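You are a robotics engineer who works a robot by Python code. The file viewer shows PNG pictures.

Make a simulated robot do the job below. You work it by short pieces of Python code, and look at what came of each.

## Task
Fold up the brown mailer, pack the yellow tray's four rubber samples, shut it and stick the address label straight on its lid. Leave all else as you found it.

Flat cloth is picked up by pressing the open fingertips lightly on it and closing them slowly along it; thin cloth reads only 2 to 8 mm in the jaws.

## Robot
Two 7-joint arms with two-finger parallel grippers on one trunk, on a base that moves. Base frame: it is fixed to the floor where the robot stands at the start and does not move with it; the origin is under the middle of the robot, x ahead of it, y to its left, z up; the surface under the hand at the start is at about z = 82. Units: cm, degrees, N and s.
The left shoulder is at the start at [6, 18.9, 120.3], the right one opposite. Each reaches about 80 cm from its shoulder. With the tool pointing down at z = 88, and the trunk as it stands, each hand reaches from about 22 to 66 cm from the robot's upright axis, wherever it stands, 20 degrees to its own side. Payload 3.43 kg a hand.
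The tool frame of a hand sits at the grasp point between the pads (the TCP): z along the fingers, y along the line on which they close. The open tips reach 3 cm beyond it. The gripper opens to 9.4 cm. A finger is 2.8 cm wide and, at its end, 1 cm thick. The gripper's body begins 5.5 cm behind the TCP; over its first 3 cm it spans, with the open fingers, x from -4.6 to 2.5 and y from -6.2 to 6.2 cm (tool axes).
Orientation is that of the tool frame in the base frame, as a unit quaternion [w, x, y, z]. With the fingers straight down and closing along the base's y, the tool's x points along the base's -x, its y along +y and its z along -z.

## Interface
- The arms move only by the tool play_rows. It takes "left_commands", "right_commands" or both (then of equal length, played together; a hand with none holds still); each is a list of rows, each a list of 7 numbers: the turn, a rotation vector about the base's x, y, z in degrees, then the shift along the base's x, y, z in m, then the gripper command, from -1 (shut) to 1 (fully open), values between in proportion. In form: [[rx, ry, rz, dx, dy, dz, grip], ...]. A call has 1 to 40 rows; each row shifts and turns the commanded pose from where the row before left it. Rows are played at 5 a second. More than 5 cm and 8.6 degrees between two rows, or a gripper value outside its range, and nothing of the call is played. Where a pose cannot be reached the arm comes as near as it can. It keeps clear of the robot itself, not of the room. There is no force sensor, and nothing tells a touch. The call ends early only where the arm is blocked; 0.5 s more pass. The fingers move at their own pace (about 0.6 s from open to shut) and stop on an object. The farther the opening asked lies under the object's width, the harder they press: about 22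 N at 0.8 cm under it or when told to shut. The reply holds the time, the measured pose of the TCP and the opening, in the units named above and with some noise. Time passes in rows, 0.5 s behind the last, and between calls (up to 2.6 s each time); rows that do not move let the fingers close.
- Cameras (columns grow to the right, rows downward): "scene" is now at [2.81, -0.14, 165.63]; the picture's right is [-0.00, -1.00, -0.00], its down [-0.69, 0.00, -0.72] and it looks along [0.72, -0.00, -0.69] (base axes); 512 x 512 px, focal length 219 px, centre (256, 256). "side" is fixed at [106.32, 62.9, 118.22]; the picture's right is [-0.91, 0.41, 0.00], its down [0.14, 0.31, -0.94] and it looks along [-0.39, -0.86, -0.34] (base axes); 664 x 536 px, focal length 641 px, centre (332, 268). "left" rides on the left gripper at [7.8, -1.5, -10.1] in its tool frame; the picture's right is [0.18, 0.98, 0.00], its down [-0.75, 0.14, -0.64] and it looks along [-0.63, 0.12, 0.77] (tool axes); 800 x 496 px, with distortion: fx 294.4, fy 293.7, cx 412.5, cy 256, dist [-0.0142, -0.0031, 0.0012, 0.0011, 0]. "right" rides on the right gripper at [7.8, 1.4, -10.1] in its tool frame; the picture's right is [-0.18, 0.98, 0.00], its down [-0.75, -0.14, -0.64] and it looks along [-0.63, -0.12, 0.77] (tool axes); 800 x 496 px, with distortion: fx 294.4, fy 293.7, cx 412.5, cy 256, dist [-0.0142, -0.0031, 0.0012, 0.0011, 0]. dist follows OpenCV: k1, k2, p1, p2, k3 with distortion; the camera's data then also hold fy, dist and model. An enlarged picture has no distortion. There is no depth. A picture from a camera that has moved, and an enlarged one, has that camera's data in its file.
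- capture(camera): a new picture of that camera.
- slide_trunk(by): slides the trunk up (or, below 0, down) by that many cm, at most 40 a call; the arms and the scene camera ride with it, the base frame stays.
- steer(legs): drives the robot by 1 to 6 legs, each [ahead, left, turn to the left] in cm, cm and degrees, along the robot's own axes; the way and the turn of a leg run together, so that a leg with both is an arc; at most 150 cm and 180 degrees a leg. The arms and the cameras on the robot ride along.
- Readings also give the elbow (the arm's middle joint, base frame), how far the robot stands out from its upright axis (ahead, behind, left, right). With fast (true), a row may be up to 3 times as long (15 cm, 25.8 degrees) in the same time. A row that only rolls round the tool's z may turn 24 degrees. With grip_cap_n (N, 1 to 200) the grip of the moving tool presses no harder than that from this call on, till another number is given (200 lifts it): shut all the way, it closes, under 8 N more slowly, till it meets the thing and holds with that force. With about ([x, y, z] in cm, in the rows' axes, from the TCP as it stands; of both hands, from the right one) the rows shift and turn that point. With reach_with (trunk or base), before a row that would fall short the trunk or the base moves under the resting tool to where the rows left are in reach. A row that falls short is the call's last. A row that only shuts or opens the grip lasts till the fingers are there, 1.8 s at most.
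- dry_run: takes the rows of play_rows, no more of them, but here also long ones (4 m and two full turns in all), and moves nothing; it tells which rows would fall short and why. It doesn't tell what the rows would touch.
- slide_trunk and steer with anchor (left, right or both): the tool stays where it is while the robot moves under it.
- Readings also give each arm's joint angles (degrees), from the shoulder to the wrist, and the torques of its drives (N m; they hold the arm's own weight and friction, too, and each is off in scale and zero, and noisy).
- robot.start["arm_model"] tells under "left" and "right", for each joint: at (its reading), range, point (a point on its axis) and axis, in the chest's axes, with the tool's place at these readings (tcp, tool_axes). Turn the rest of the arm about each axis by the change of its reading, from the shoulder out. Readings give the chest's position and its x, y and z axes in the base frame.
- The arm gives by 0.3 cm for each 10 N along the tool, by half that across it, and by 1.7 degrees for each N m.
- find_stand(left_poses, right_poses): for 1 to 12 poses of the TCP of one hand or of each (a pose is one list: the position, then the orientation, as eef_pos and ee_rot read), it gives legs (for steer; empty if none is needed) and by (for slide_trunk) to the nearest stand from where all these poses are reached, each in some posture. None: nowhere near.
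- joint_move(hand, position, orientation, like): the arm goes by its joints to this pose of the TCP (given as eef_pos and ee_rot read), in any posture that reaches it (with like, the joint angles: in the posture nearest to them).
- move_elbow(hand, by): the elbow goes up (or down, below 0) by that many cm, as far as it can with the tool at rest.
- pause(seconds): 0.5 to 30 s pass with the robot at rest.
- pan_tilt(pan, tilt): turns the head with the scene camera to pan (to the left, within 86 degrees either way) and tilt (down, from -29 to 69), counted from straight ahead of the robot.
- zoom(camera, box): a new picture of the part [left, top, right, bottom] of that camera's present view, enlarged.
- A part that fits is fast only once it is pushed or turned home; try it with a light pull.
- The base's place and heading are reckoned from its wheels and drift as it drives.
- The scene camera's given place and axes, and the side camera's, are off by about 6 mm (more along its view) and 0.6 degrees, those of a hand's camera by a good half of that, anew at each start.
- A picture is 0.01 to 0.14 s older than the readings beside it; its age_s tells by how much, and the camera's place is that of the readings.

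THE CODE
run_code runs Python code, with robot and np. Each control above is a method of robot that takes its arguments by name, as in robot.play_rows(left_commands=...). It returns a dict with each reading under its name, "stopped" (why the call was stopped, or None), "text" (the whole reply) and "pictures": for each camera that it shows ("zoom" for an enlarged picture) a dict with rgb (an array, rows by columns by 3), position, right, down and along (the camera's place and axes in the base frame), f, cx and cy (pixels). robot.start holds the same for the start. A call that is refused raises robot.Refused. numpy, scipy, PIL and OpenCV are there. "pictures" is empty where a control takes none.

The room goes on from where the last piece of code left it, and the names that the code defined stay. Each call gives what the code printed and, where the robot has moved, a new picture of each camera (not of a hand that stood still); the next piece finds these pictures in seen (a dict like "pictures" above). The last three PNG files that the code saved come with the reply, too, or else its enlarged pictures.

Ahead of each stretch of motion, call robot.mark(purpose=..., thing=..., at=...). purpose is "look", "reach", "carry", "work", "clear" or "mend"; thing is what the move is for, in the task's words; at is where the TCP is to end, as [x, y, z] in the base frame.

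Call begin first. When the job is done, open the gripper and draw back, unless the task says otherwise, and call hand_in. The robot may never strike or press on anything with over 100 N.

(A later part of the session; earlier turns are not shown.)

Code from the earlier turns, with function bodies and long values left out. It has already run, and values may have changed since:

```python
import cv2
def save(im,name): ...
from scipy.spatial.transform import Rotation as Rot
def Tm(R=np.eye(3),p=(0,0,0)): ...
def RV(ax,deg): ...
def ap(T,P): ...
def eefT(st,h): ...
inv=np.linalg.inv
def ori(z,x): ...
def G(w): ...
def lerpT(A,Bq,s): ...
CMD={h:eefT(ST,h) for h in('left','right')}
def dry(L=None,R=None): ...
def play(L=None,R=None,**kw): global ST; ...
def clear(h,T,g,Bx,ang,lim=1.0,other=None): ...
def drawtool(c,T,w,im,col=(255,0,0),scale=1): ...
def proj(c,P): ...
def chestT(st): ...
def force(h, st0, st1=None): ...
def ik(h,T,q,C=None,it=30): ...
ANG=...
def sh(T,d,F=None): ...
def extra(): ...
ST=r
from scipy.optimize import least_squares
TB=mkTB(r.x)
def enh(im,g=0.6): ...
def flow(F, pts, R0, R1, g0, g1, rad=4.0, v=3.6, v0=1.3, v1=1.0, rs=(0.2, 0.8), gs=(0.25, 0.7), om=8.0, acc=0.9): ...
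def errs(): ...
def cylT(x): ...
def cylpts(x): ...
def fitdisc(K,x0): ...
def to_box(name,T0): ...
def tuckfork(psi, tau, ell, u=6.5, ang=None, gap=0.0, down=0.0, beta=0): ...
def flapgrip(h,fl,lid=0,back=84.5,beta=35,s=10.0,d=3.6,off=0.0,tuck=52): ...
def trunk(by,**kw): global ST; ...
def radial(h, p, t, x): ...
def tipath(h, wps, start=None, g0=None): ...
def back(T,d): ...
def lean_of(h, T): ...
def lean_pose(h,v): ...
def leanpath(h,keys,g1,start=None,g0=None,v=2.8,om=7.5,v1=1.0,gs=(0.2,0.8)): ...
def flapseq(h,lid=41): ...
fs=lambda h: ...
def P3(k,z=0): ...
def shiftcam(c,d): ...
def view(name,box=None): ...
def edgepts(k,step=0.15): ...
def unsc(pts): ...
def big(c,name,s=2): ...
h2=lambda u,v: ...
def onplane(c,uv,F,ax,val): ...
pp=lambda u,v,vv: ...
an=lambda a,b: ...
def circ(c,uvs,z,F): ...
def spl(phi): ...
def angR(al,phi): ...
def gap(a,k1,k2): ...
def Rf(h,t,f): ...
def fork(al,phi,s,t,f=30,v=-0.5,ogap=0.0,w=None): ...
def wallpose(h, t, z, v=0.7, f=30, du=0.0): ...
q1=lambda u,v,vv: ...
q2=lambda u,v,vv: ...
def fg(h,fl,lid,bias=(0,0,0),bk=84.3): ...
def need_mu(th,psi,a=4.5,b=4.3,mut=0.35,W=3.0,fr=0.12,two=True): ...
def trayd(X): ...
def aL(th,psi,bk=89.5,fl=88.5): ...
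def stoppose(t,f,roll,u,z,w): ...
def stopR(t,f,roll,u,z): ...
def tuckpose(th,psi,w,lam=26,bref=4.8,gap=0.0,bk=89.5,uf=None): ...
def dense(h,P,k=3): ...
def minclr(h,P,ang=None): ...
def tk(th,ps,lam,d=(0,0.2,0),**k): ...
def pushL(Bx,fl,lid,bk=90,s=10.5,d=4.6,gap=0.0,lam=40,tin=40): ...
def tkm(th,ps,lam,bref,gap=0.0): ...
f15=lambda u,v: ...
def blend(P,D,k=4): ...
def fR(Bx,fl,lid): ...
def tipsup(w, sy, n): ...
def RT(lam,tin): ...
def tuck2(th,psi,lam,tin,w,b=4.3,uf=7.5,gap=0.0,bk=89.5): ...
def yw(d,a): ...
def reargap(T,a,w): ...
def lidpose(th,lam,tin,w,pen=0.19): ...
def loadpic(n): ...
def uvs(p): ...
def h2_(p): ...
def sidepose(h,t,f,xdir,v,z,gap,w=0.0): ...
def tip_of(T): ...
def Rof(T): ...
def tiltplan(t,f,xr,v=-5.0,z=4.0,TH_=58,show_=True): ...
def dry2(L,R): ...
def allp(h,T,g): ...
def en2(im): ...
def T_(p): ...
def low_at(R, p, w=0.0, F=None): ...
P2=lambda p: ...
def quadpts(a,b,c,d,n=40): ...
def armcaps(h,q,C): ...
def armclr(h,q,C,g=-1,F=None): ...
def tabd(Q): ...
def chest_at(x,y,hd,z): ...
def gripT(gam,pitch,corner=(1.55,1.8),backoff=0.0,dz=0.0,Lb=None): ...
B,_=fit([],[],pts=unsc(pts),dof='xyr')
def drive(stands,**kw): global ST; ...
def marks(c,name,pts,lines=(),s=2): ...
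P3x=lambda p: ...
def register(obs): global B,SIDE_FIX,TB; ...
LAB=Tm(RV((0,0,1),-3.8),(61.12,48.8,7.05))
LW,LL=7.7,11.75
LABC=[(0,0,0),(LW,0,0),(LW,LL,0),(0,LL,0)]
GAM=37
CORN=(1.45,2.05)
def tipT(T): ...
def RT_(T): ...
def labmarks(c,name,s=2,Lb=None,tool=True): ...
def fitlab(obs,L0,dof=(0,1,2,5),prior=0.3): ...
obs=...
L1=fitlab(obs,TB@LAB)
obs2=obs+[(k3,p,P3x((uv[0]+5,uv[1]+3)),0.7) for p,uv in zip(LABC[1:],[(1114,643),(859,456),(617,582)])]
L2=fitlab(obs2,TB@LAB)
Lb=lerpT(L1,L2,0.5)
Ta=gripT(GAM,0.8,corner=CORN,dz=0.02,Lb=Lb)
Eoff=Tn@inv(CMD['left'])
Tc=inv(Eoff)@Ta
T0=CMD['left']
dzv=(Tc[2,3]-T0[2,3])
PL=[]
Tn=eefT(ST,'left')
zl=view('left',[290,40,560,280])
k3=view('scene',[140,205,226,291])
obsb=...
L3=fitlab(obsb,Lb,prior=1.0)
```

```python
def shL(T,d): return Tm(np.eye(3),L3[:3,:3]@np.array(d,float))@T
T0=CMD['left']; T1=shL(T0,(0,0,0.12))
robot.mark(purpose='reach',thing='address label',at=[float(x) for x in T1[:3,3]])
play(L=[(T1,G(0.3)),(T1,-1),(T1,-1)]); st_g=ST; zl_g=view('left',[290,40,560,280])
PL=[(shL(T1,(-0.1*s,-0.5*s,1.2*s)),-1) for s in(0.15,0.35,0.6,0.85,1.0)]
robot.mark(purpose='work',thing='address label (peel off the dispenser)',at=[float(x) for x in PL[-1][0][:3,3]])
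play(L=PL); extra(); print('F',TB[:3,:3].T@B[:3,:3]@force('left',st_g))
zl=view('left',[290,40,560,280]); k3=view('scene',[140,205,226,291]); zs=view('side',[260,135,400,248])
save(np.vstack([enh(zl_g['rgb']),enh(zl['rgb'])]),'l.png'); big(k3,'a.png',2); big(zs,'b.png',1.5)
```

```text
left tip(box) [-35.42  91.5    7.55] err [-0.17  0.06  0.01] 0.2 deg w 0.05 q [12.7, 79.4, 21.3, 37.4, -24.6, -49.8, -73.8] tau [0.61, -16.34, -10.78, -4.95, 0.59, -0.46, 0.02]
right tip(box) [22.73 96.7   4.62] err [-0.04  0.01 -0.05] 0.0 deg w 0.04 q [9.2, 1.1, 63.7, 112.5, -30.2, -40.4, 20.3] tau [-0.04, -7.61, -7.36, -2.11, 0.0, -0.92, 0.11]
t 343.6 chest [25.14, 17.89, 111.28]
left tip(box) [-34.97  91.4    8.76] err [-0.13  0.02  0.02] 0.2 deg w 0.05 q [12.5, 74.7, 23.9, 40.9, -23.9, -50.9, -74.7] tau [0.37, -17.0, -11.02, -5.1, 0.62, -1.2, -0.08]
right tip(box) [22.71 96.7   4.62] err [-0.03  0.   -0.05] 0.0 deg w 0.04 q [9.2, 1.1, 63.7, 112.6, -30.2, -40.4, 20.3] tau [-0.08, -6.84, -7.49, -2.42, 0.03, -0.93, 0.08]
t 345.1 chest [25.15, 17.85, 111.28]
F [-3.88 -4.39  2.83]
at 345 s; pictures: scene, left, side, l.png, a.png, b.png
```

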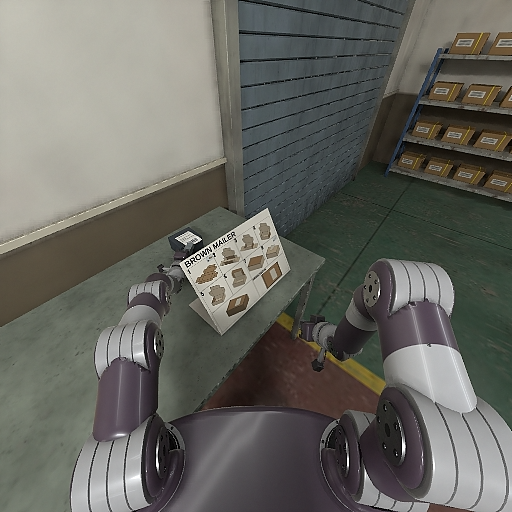

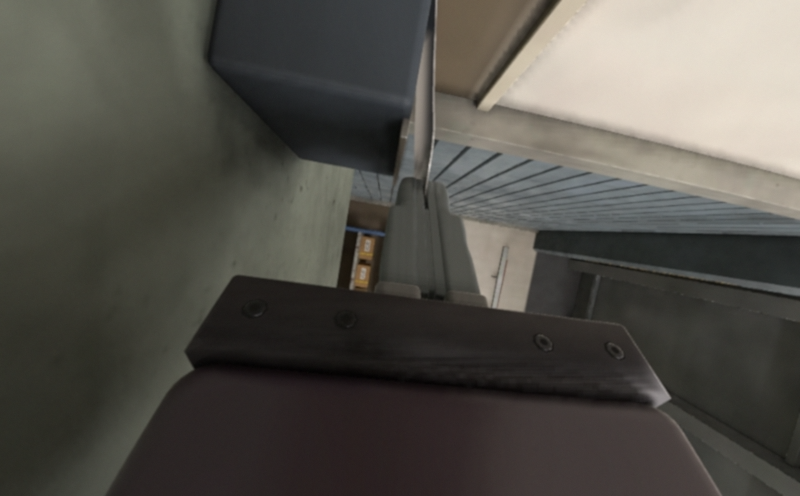

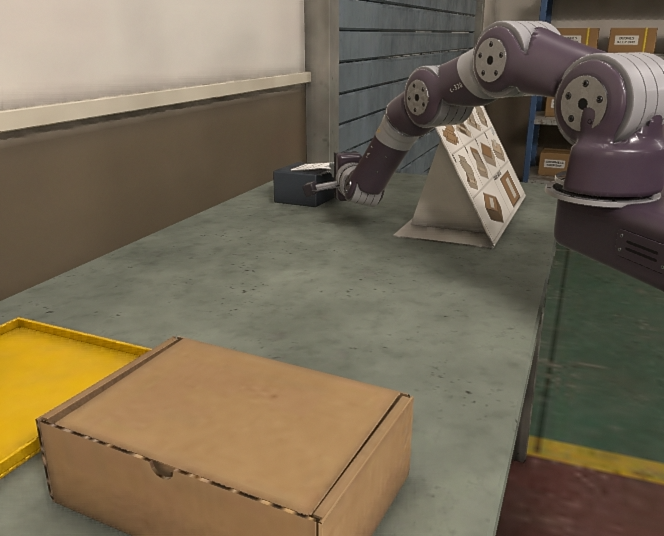

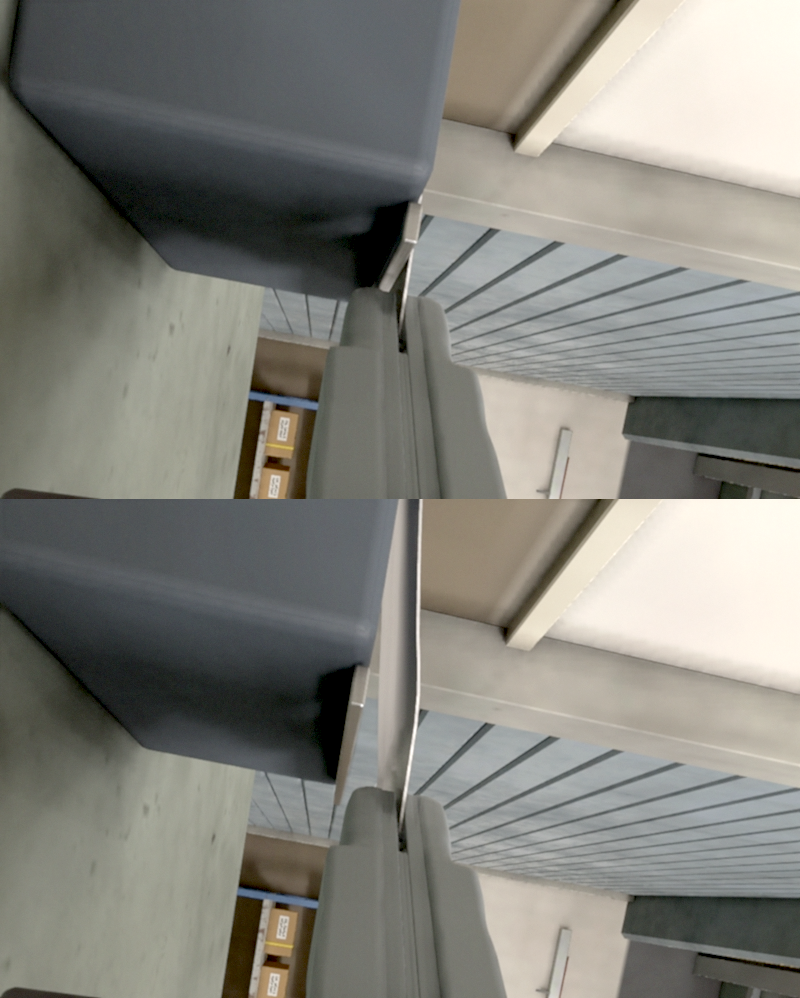

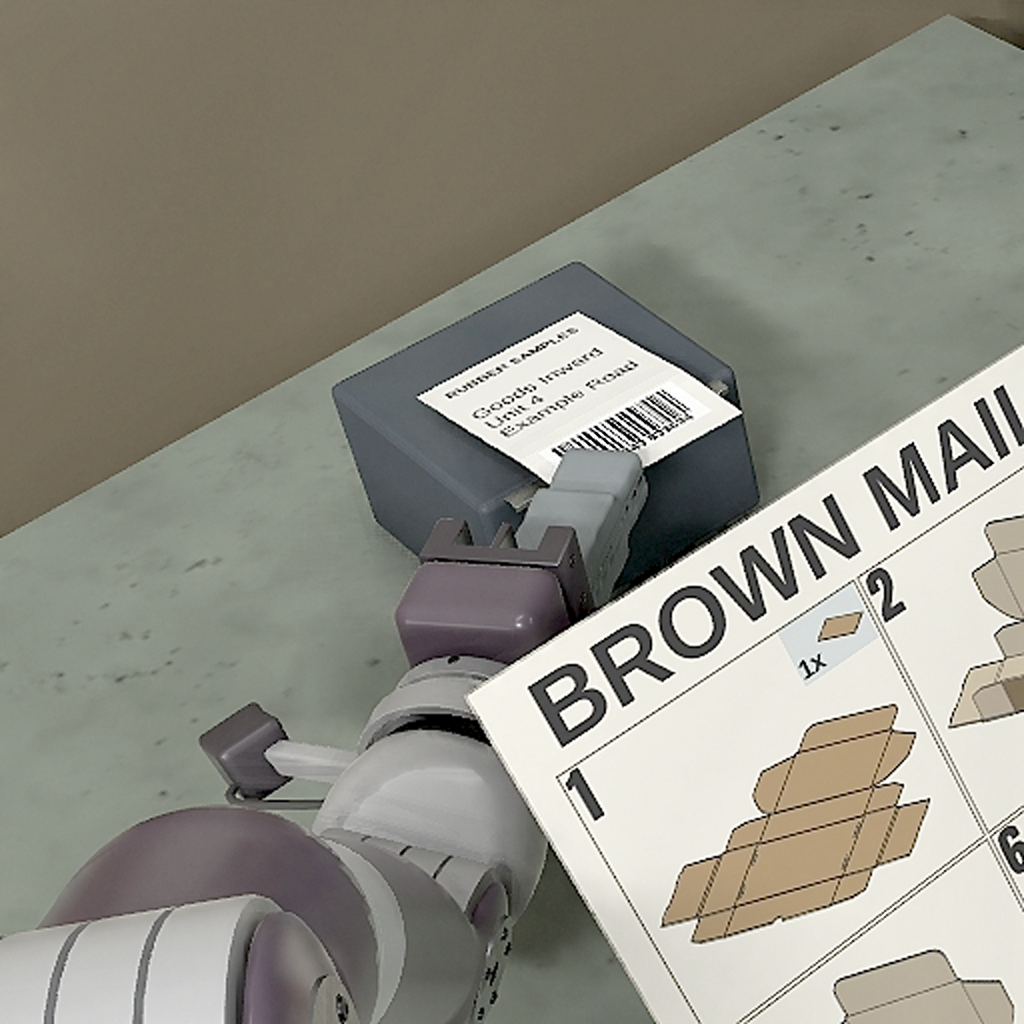

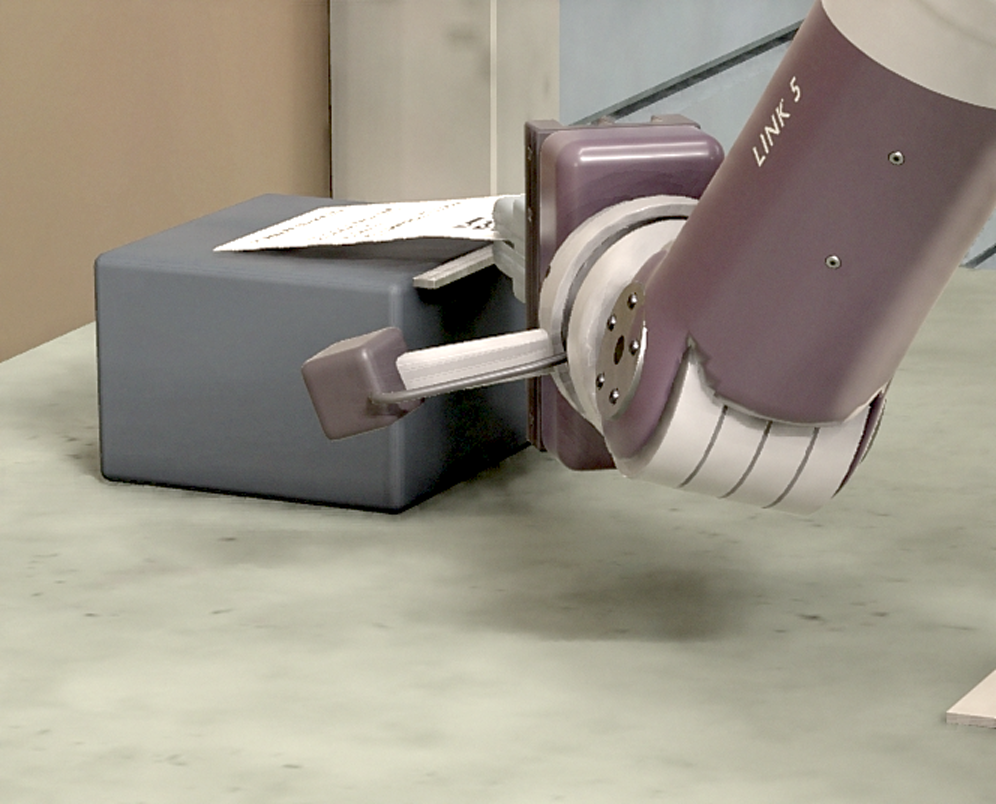

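```python
p0=tipT(CMD['left']); R0=RT_(CMD['left']); p1=np.array([37.0,33.5,16.0])
PL=flow(TB,[p0,p0+[-0.6,-0.4,7.5],(50,42.5,16.5),p1],R0,R0,-1,-1,rad=(4,6),v=3.0,v0=0.9,v1=0.9)
q=ST['left_joint angles']
for T,g in PL:
    q,e=ik('left',T,q); o=armclr('left',q,chestT(ST),g); print(tipT(T),q.round(0),'card %.1f table %.1f'%(min(v[0] for v in o.values()),min(v[1] for v in o.values())))
dry(L=PL)
```

```text
[62.79 48.46 10.06] [ 13.  72.  25.  42. -24. -51. -75.] card 3.2 table 5.0
[62.62 48.35 12.11] [ 13.  68.  26.  46. -24. -51. -75.] card 2.8 table 7.1
[61.93 47.99 14.69] [ 13.  61.  29.  50. -24. -51. -75.] card 2.6 table 8.7
[59.86 47.02 16.19] [ 14.  54.  33.  57. -25. -55. -76.] card 3.4 table 8.7
[57.33 45.86 16.38] [ 16.  48.  37.  62. -26. -59. -77.] card 4.9 table 8.7
[54.78 44.68 16.42] [ 18.  44.  40.  68. -27. -63. -78.] card 6.6 table 8.7
[52.27 43.44 16.44] [ 20.  39.  44.  72. -28. -67. -79.] card 8.1 table 8.7
[49.81 42.09 16.43] [ 22.  36.  47.  77. -30. -71. -80.] card 8.7 table 8.7
[47.41 40.64 16.38] [ 25.  32.  49.  81. -32. -74. -81.] card 8.4 table 8.7
[45.08 39.09 16.31] [ 27.  29.  52.  86. -34. -78. -83.] card 8.5 table 8.7
[42.78 37.5  16.22] [ 30.  26.  55.  89. -36. -81. -84.] card 8.7 table 8.7
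[40.76 36.1  16.14] [ 33.  24.  57.  93. -39. -84. -86.] card 9.4 table 8.7
[39.12 34.97 16.08] [ 35.  22.  58.  95. -41. -86. -87.] card 10.3 table 8.7
[37.86 34.1  16.03] [ 37.  21.  59.  97. -43. -87. -88.] card 11.2 table 8.7
[37.  33.5 16. ] [ 39.  20.  60.  98. -45. -88. -89.] card 11.9 table 8.7
left 15 rows: every row is in reach
at 345 s; pictures: scene, side
```

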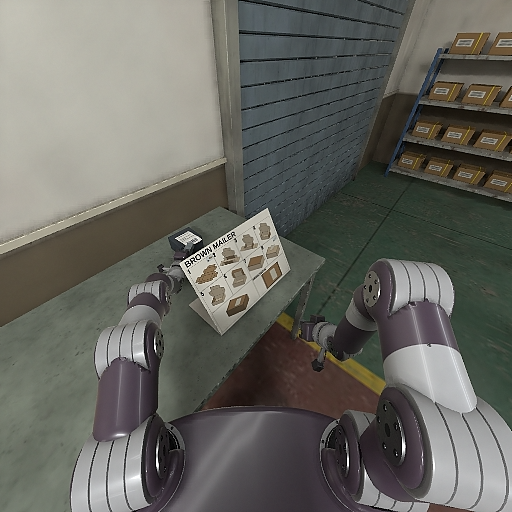

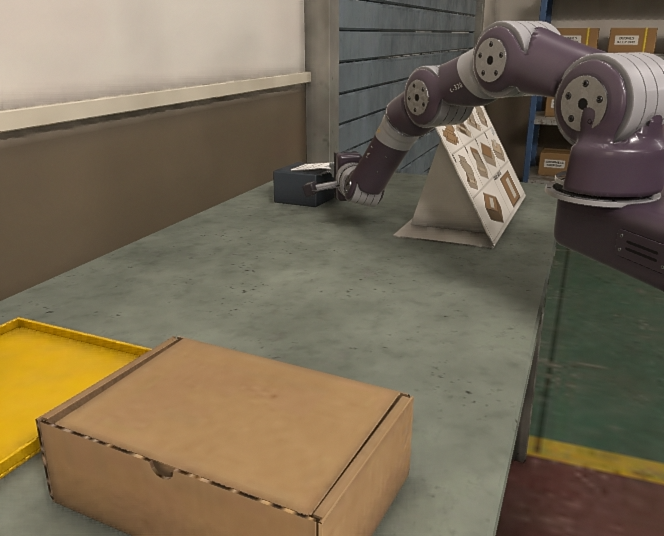

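```python
PL=flow(TB,[p0,p0+[-2.6,0.0,6.5],(50,43.5,16.0),p1],R0,R0,-1,-1,rad=(4,6),v=3.0,v0=0.9,v1=0.9)
q=ST['left_joint angles']; m=9
for T,g in PL:
    q,e=ik('left',T,q); o=armclr('left',q,chestT(ST),g); m=min(m,min(v[0] for v in o.values()))
print(m)
robot.mark(purpose='carry',thing='address label',at=[float(x) for x in PL[-1][0][:3,3]])
play(L=PL); extra()
cl=view('left'); k3=view('scene',[100,235,200,335]); zs=view('side',[260,95,420,224])
big(cl,'l.png'); big(k3,'a.png',2); big(zs,'b.png',2)
```

```text
3.5056481202039977
left tip(box) [-17.73  67.08  15.93] err [-0.24 -0.06 -0.03] 0.2 deg w 0.05 q [38.6, 19.8, 60.9, 97.9, -44.2, -88.0, -89.0] tau [0.31, -9.05, -9.11, -2.35, 0.27, -1.26, -0.06]
right tip(box) [22.71 96.67  4.63] err [-0.01  0.01 -0.04] 0.0 deg w 0.04 q [9.2, 1.3, 63.6, 112.4, -30.3, -40.3, 20.4] tau [-0.06, -7.5, -7.2, -2.18, 0.06, -0.9, 0.08]
t 348.2 chest [25.23, 17.83, 111.32]
at 348 s; pictures: scene, left, side, l.png, a.png, b.png
```

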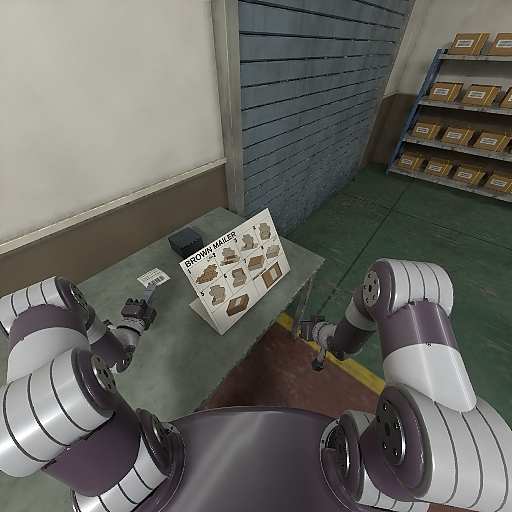

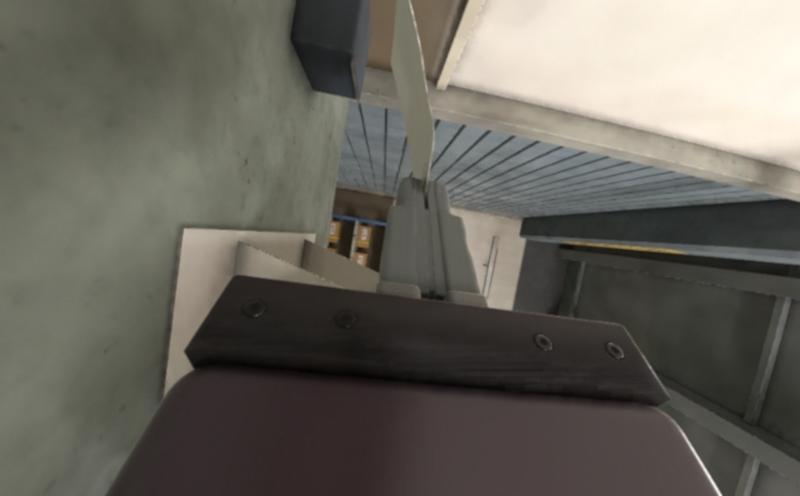

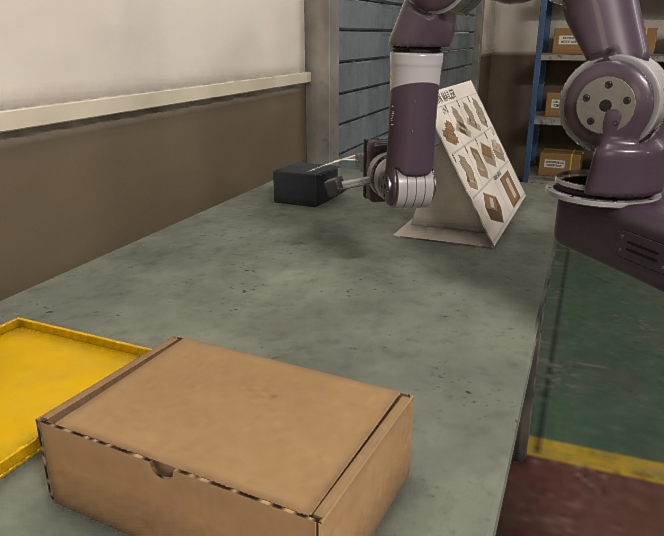

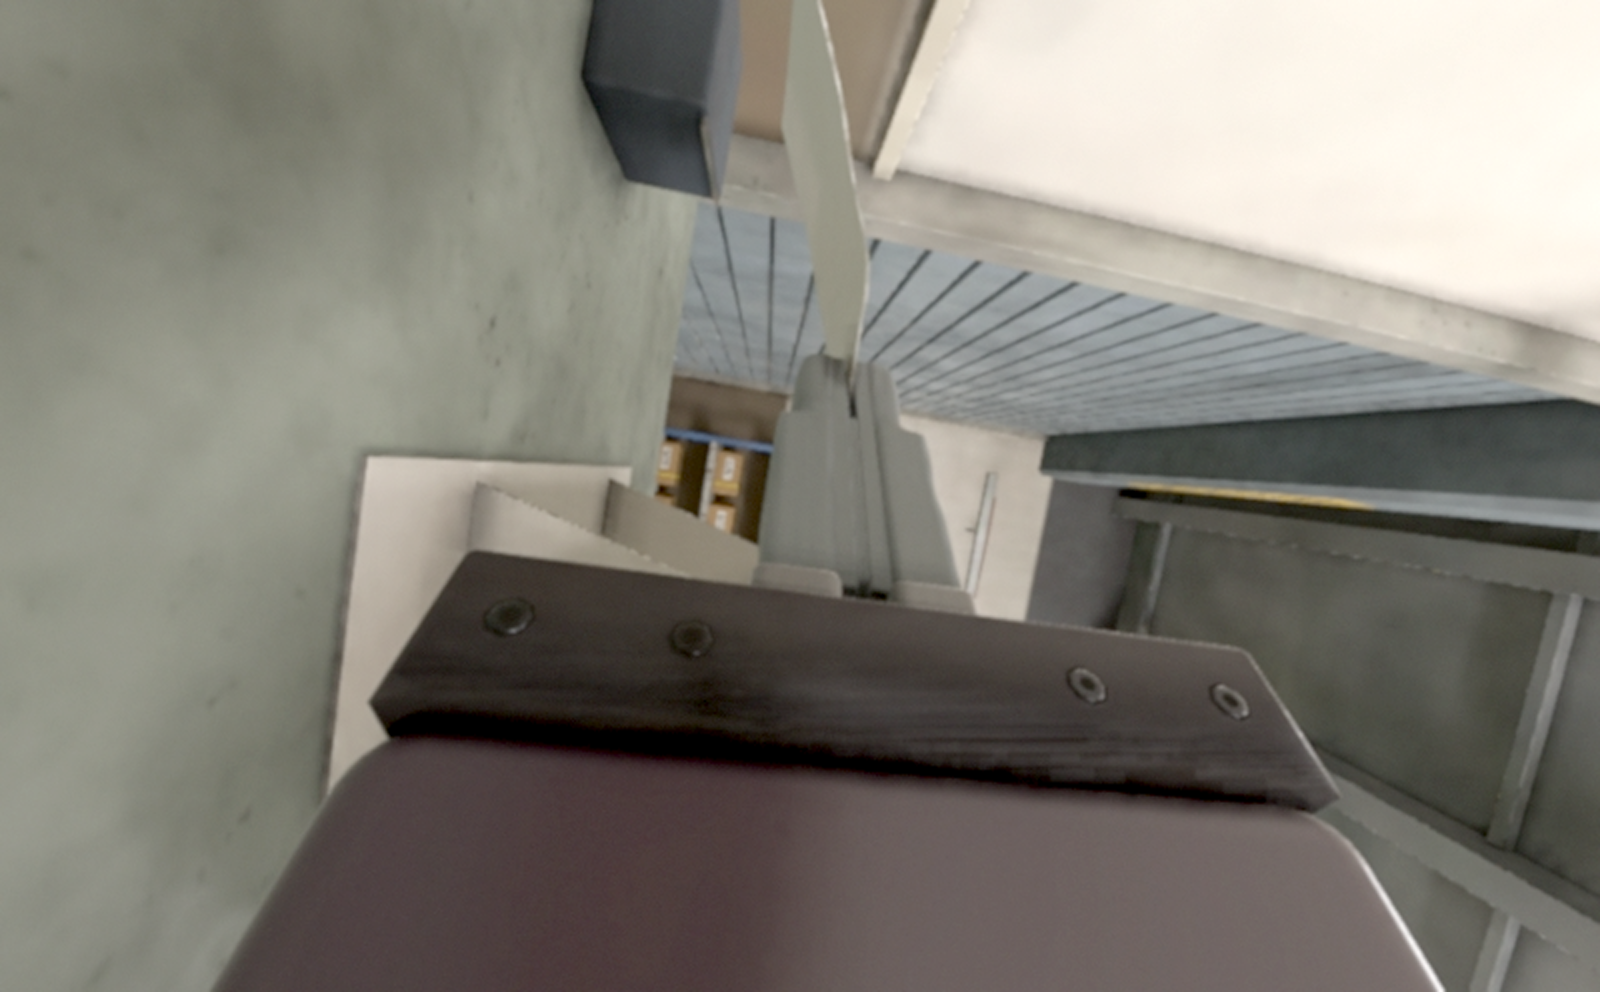

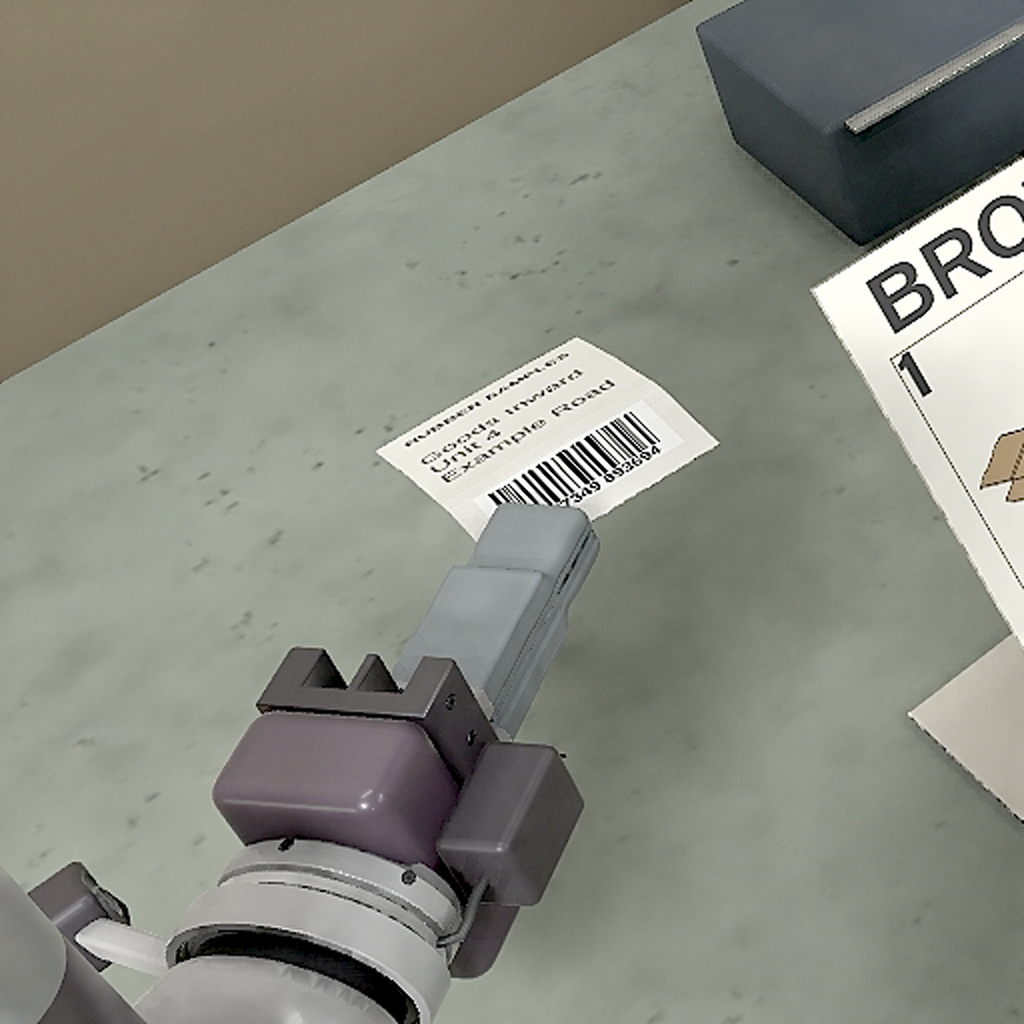

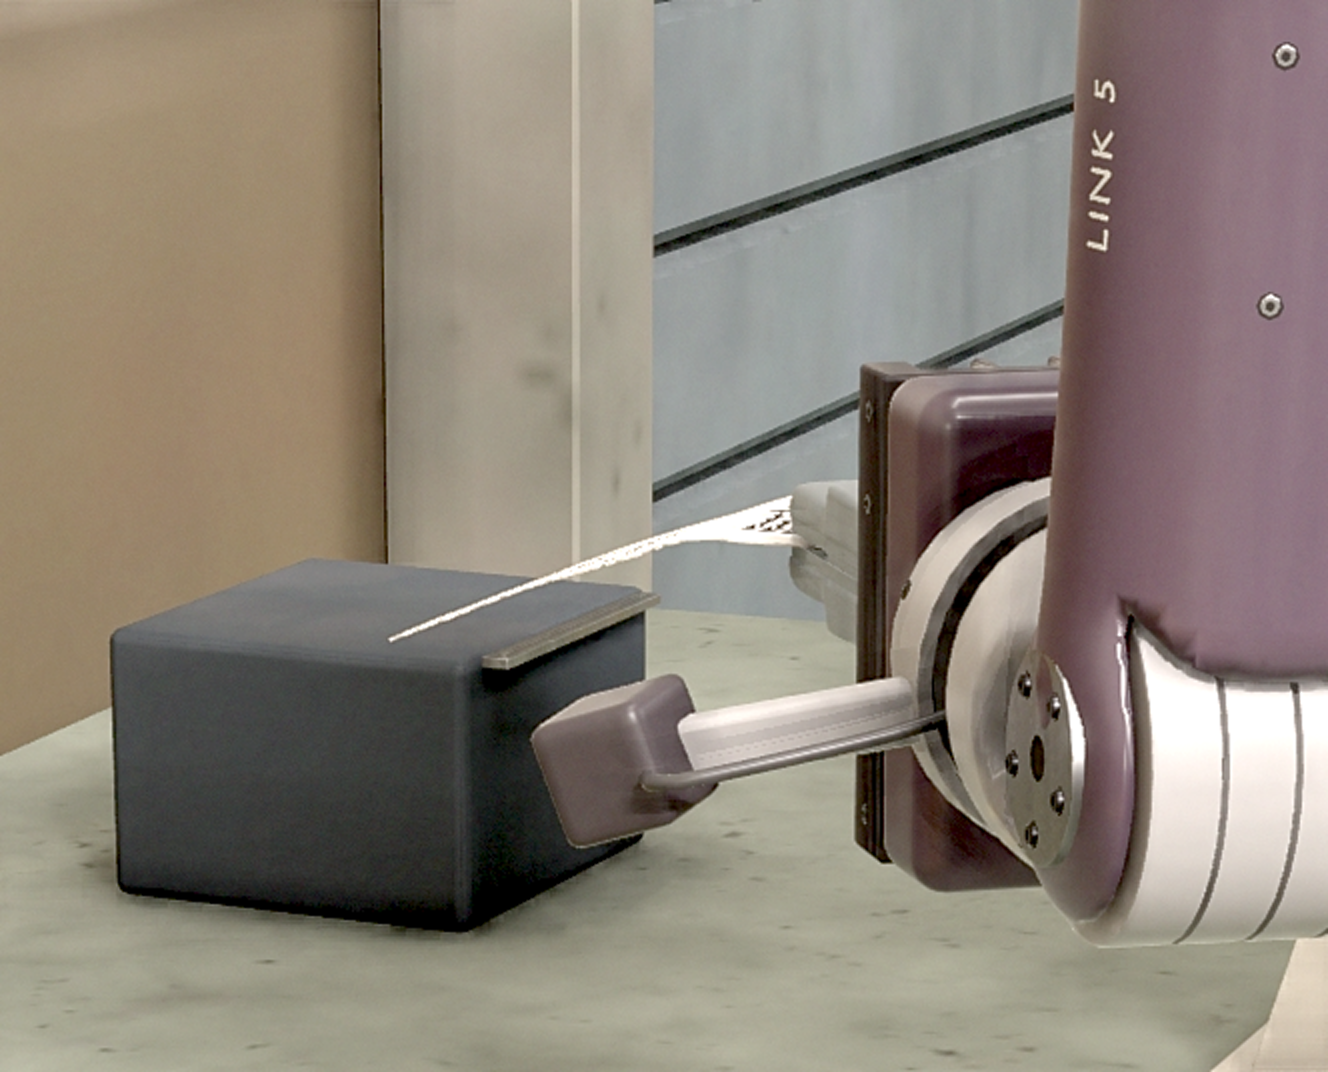

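```python
SEG=LL/3
def chain(a1,a2):
    # label outline in its own frame (origin: gripped corner), bends a1,a2 (down positive)
    P=[np.zeros(2)]; s=0
    for a in(0,a1,a2):
        s+=a; P.append(P[-1]+SEG*np.array([np.cos(np.radians(s)),-np.sin(np.radians(s))]))
    return np.array([[(x,p[0],p[1]) for p in P] for x in(0,LW)])
Tn2=eefT(ST,'left'); g0=np.radians(36.3)
def inhand(x):   # label frame in tool axes: corner (x,z), angle gam
    g=np.radians(x[2]); X=np.array([-np.sin(g),0,np.cos(g)]); Y=np.array([np.cos(g),0,np.sin(g)])
    return Tm(np.stack([X,Y,np.cross(X,Y)],1),(x[0],0,x[1]))
print((inv(Tn)@L3).round(2)); print(inhand([0.8,0.6,36.3]).round(2))
def drawlab(c,Lf,a1,a2,im,s):
    Cn_=ap(Lf,chain(a1,a2).reshape(-1,3)).reshape(2,4,3); loop=np.vstack([Cn_[0],Cn_[1][::-1],Cn_[0][:1]])
    for a,b in list(zip(loop[:-1],loop[1:]))+[(Cn_[0,1],Cn_[1,1]),(Cn_[0,2],Cn_[1,2])]:
        uv=(proj(c,np.linspace(a,b,8))+0.5)*s-0.5
        if np.abs(uv).max()<5000: cv2.polylines(im,[np.round(uv).astype(np.int32)],False,(0,160,255),1)
    return im
def fithang(obs,x0):
    f=lambda x:np.r_[np.concatenate([(proj(c,ap(T@inhand(x),chain(x[3],x[4])[i,j])+off)-uv)*w for c,T,off,i,j,uv,w in obs]),(x-x0)*[4,4,0.5,0.1,0.3]]
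    r=least_squares(f,x0); print('hang',r.x,'res',r.fun.round(1)); return r.x
O=np.zeros(3)
XH=fithang([(k3,Tn2,O,1,0,P2((719,443)),1),(k3,Tn2,O,1,3,P2((577,337)),1),(k3,Tn2,O,0,3,P2((376,450)),1),(cl,Tn2,O,1,3,P2((783,132)),1),(cl,Tn2,O,0,1,P2((867,268)),0.3)],np.array([0.8,0.6,36.3,20,7]))
im=big(k3,'a.png',2); drawlab(k3,Tn2@inhand(XH),XH[3],XH[4],im,2); drawtool(k3,Tn2,0.05,im,scale=2); save(im,'a.png')
im=big(cl,'l.png',2); drawlab(cl,Tn2@inhand(XH),XH[3],XH[4],im,2); save(im,'l.png')
U0,V1=-1.85,5.97
def lidz(v,th=-0.6): return 7.88+(8.16-v)*np.tan(np.radians(th))
def layT(vend,h,beta,IH=None):
    return B@Tm(RV((1,0,0),-beta),(U0,vend,lidz(V1)+h))@inv(inhand(XH) if IH is None else IH)
for beta,h,ve in((25,7.0,-3.0),(25,4.1,-4.95),(25,3.2,-5.15),(25,2.6,-5.3),(20,4.3,-4.9),(20,2.8,-5.35),(20,2.2,-5.5),(16,2.2,-5.5)):
    print(beta,h,clear('left',layT(ve,h,beta),-1,B,ANG,2.0))
```

```text
[[-0.61  0.8  -0.    0.72]
 [ 0.01  0.01  1.    0.08]
 [ 0.8   0.61 -0.02  0.64]
 [ 0.    0.    0.    1.  ]]
[[-0.59  0.81  0.    0.8 ]
 [ 0.    0.    1.    0.  ]
 [ 0.81  0.59 -0.    0.6 ]
 [ 0.    0.    0.    1.  ]]
hang [ 0.71  0.52 38.95 14.39 10.42] res [ 3.2  4.4  2.8  0.1  1.1  0.2  1.2 -5.2  1.1 -1.4 -0.3 -0.3  1.3 -0.6  1. ]
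25 7.0 []
25 4.1 ['body/front 1.17', 'body/lid 1.69', 'body/tuck 1.61', 'cam/front 1.90', 'cam/sideL 1.54', 'cam/spL 1.48', 'cam/inL 1.75']
25 3.2 ['f-/lid 1.53', 'body/front 0.98', 'body/lid 1.48', 'body/tuck 1.42', 'cam/front 1.12', 'cam/lid 1.74', 'cam/efL 1.19', 'cam/sideL 0.74', 'cam/spL 0.71', 'cam/inL 1.10', 'cam/dustL 1.94']
25 2.6 ['f+/lid 1.83', 'f-/lid 0.93', 'body/front 0.85', 'body/lid 1.37', 'body/tuck 1.29', 'cam/front 0.79', 'cam/lid 1.58', 'cam/efL 0.73', 'cam/sideL 0.39', 'cam/spL 0.56', 'cam/inL 0.95', 'cam/dustL 1.82']
20 4.3 ['body/front 0.75', 'body/lid 1.26', 'body/tuck 1.19', 'cam/front 1.92', 'cam/sideL 1.53', 'cam/spL 1.45', 'cam/inL 1.72']
20 2.8 ['f-/lid 1.27', 'body/front 0.64', 'body/lid 1.18', 'body/tuck 1.09', 'cam/front 0.79', 'cam/lid 1.54', 'cam/efL 0.72', 'cam/sideL 0.39', 'cam/spL 0.53', 'cam/inL 0.93', 'cam/dustL 1.70']
20 2.2 ['f+/lid 1.60', 'f-/front 1.59', 'f-/lid 0.67', 'f-/tuck 1.58', 'body/front 0.57', 'body/lid 1.13', 'body/tuck 1.02', 'cam/front 0.76', 'cam/lid 1.53', 'cam/tuck 1.98', 'cam/efL 0.61', 'cam/sideL 0.39', 'cam/spL 0.54', 'cam/inL 0.93', 'cam/dustL 1.67']
16 2.2 ['f+/lid 1.74', 'f-/front 1.47', 'f-/lid 0.78', 'f-/tuck 1.49', 'body/front 0.39', 'body/lid 0.92', 'body/tuck 0.82', 'cam/front 0.77', 'cam/lid 1.52', 'cam/tuck 1.97', 'cam/efL 0.61', 'cam/sideL 0.39', 'cam/spL 0.54', 'cam/inL 0.93', 'cam/dustL 1.57']
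at 348 s; pictures: a.png, l.png
```

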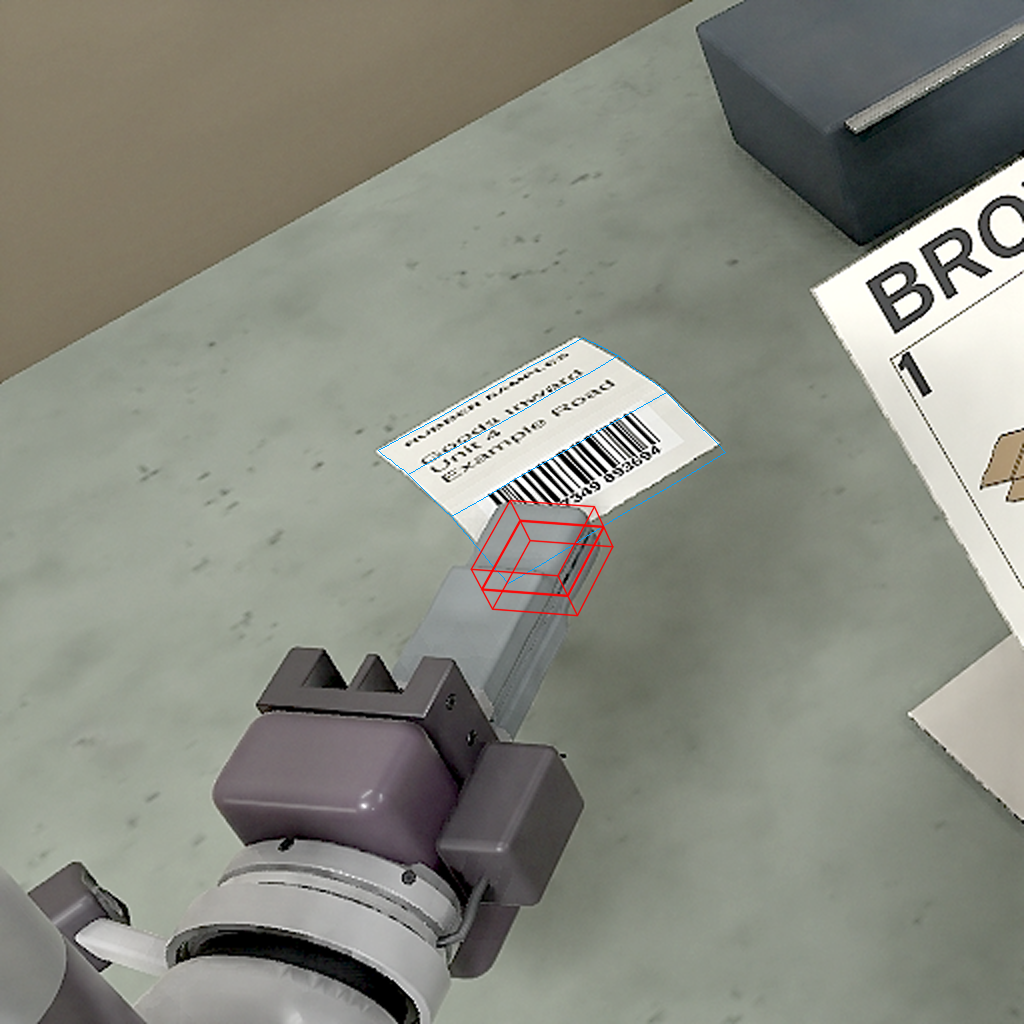

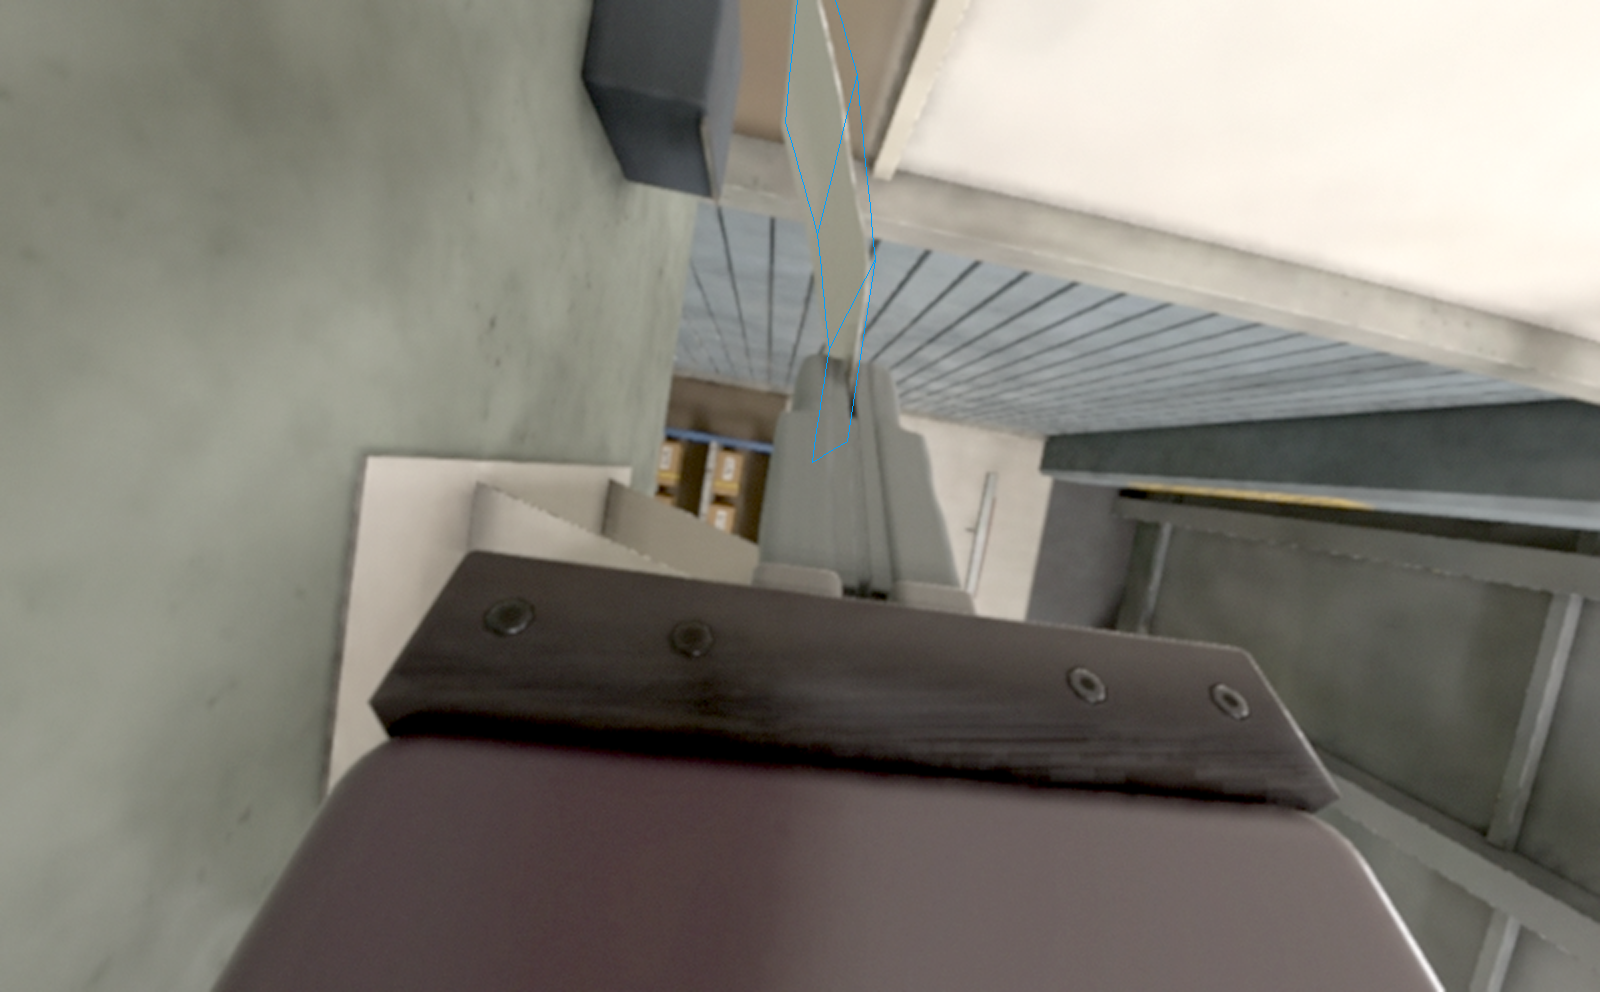

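```python
def pressR(f,t=0): return RV((1,0,0),f)@RV((0,1,0),t)@ori((0,0,-1),(0,-1,0))
for (x,y,hd,zc) in((-80,14,-3,51),(-80,20,-3,51),(-80,8,0,51),(-82,14,-3,44)):
    C=chest_at(x,y,hd,zc); print((x,y,hd,zc))
    q=ST['left_joint angles']; Tt=C@inv(chestT(ST))@CMD['left']
    for T1 in(layT(-3,8.5,25),layT(-5.3,2.7,25),sh(layT(-5.3,2.7,25),(-4,-4,1))):
        for s in np.linspace(0,1,10): q,e=ik('left',lerpT(Tt,T1,s),q,C)
        Tt=T1; print('  L',q.round(0),round(e,2),'wrist(chest)',ap(inv(C)@T1,[0,0,-20.5]))
    q=ST['right_joint angles']; Tt=C@inv(chestT(ST))@CMD['right']
    for T1 in(low_at(pressR(25),(2,4,8),3.4),low_at(pressR(25),(2,-5,7.6),3.4)):
        for s in np.linspace(0,1,10): q,e=ik('right',lerpT(Tt,T1,s),q,C)
        Tt=T1; print('  R',q.round(0),round(e,2))
print(clear('right',low_at(pressR(25),(2,4,8),3.4),G(3.4),B,ANG,0.0,other=(layT(-5.3,2.7,25),-1)))
```

```text
(-80, 14, -3, 51)
  L [ 19.  60.  53.  69. -74. -75. -73.] 0.0 wrist(chest) [ 33.54  28.49 -28.77]
  L [ 21.  73.  52.  60. -75. -76. -75.] 0.01 wrist(chest) [ 31.24  28.57 -34.57]
  L [ 33.  70.  55.  64. -86. -75. -79.] 0.01 wrist(chest) [ 27.39  32.71 -33.57]
  R [-37.  81.  -3.  79. 100. -16. -64.] 0.01
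  R [-45.  67.  16.  86.  68. -19. -23.] 0.02
(-80, 20, -3, 51)
  L [  7.  59.  55.  70. -62. -76. -74.] 0.0 wrist(chest) [ 33.85  22.5  -28.77]
  L [  8.  72.  54.  61. -62. -78. -77.] 0.01 wrist(chest) [ 31.55  22.58 -34.57]
  L [ 20.  69.  58.  66. -73. -78. -82.] 0.01 wrist(chest) [ 27.7   26.72 -33.57]
  R [-30.  70.  14.  78.  73. -13. -43.] 0.02
  R [-38.  54.  39.  80.  52. -20. -13.] 0.01
(-80, 8, 0, 51)
  L [ 25.  63.  49.  66. -85. -74. -68.] 0.0 wrist(chest) [ 34.98  32.69 -28.77]
  L [ 28.  75.  47.  57. -86. -75. -70.] 0.01 wrist(chest) [ 32.69  32.9  -34.57]
  L [ 38.  73.  49.  60. -97. -74. -72.] 0.01 wrist(chest) [ 29.06  37.23 -33.57]
  R [-40.  88. -10.  74. 121. -20. -80.] 0.01
  R [-49.  78.  -1.  88.  90. -20. -39.] 0.0
(-82, 14, -3, 44)
  L [ 18.  47.  52.  79. -74. -74. -68.] 0.0 wrist(chest) [ 35.54  28.59 -21.77]
  L [ 20.  58.  54.  72. -75. -75. -73.] 0.01 wrist(chest) [ 33.24  28.68 -27.57]
  L [ 31.  54.  56.  76. -85. -75. -76.] 0.01 wrist(chest) [ 29.38  32.82 -26.57]
  R [-35.  76. -12.  87. 119. -17. -86.] 0.01
  R [-43.  66.  -3. 102.  79. -18. -37.] 0.0
['hands 1.9']
at 348 s; pictures: none, as the robot has not moved
```

```python
def pressR(f,yw): return RV((0,0,1),yw)@RV((1,0,0),f)@ori((0,0,-1),(0,-1,0))
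C=chest_at(-80,17,-3,51); q=ST['right_joint angles']; Tt=C@inv(chestT(ST))@CMD['right']
for T1 in(low_at(pressR(35,35),(2,4,8),3.4),low_at(pressR(35,35),(2,-5,7.6),3.4)):
    for s in np.linspace(0,1,10): q,e=ik('right',lerpT(Tt,T1,s),q,C)
    Tt=T1; print('  R',q.round(0),round(e,2))
print(clear('right',low_at(pressR(35,35),(2,4,8),3.4),G(3.4),B,ANG,0.0,other=(layT(-5.3,2.7,25),-1)))
robot.mark(purpose='carry',thing='address label',at=[float(x) for x in (C@inv(chestT(ST))@CMD['left'])[:3,3]])
trunk(21.5); extra()
print({k:np.round(v,1).tolist() for k,v in armclr('left',ST['left_joint angles'],chestT(ST)).items()})
drive([(-56,-35,14),(-81,-10,0),(-81,17,-3)]); errs(); print(ST['left_gripper_width'])
```

```text
R [-25.  55.  51.  56. -15. -17.   8.] 0.01
  R [-33.  44.  64.  66.  -0. -29.   0.] 0.0
['hands 2.7']
left tip(box) [-17.87  66.97  37.36] err [0. 0. 0.] 0.0 deg w 0.05 q [38.6, 21.8, 56.5, 101.4, -44.2, -88.9, -89.8] tau [0.83, -10.11, -8.72, -1.19, 0.45, -1.16, 0.02]
right tip(box) [22.75 96.69 26.06] err [0. 0. 0.] 0.0 deg w 0.04 q [9.2, 1.9, 61.1, 114.4, -30.2, -40.3, 20.4] tau [-0.38, -7.68, -7.64, -2.04, -0.03, -0.82, 0.13]
t 351.2 chest [25.33, 17.81, 132.26]
{'sh': [37.0, 29.1], 'u1': [43.1, 43.5], 'u2': [41.5, 58.3], 'fa': [24.5, 33.0], 'wj': [24.2, 33.2], 'wr': [18.1, 33.3], 'hand': [13.6, 32.4]}
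[[-73.9  24.5 -25.8]
 [-21.8  27.9 -14. ]
 [ -0.7  27.   -3. ]] corner 32.4
robot in TB [-80.23  16.73] -3.8741562133349015 t 359.0 stands out [49.8, 25.9, 44.2, 27.6]
left err(box) [0.51 0.39 0.17] rot(box) [-0.03  0.13 -0.39]
right err(box) [ 0.38  0.24 -0.13] rot(box) [ 0.06  0.23 -0.47]
0.05
at 359 s; pictures: scene, right, left, side
```

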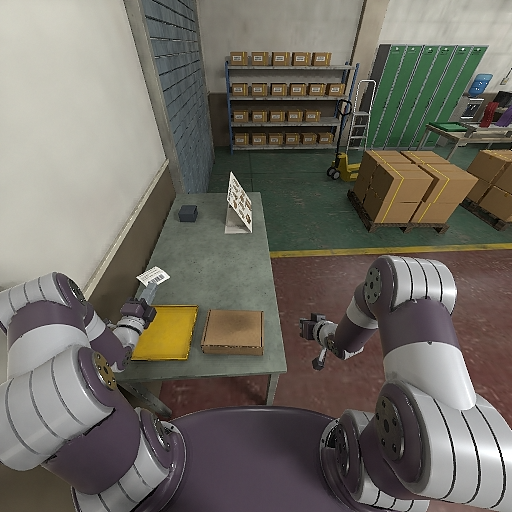

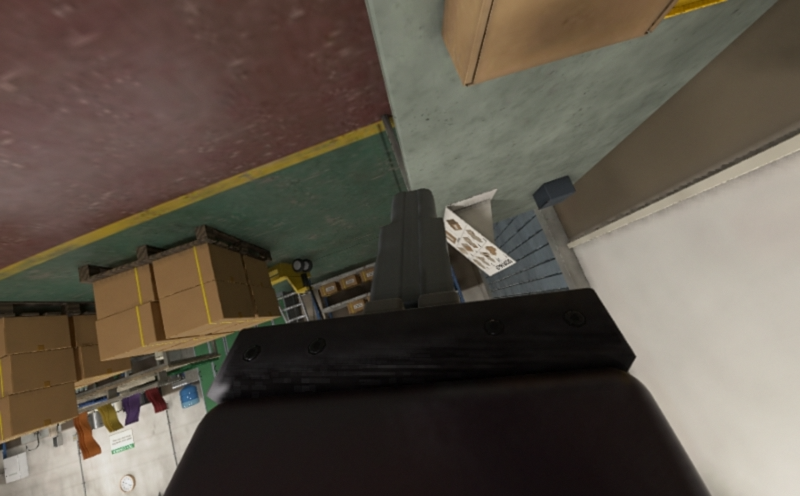

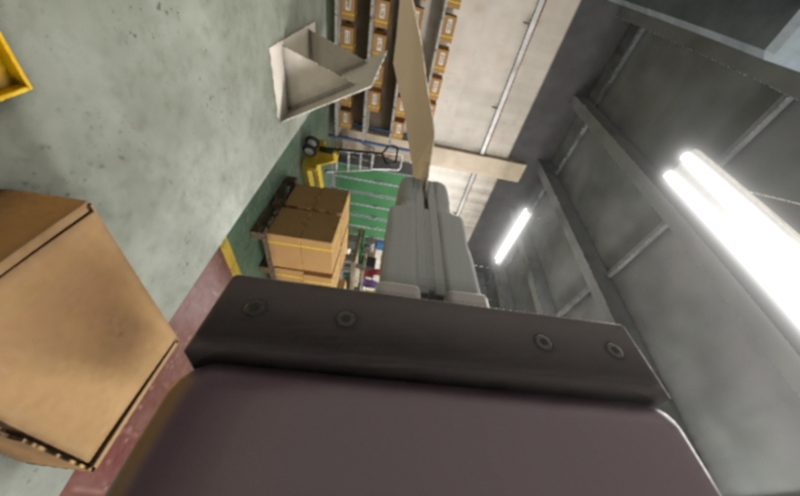

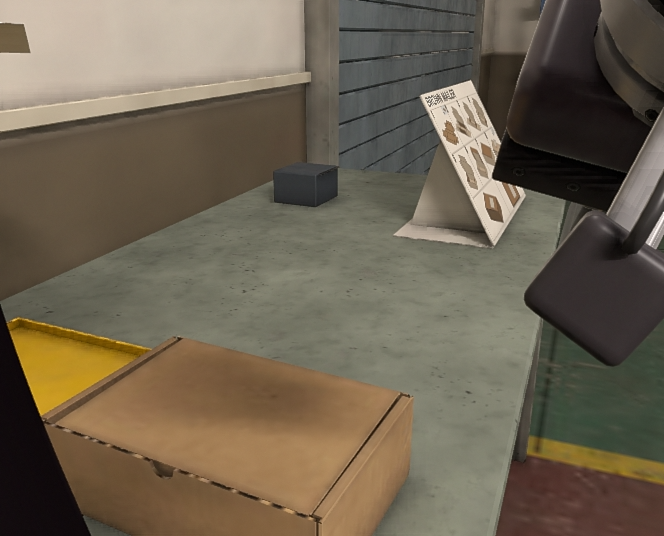

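```python
for h in CMD: CMD[h]=eefT(ST,h)
cz=view('scene',[190,288,276,374]); kl=view('scene',[110,240,196,326]); cl=view('left'); cr=view('right')
big(cz,'a.png',3); Tn2=eefT(ST,'left')
im=big(kl,'b.png',2); drawlab(kl,Tn2@inhand(XH),XH[3],XH[4],im,2); drawtool(kl,Tn2,0.05,im,scale=2); save(im,'b.png')
```

```text
at 359 s; pictures: a.png, b.png
```

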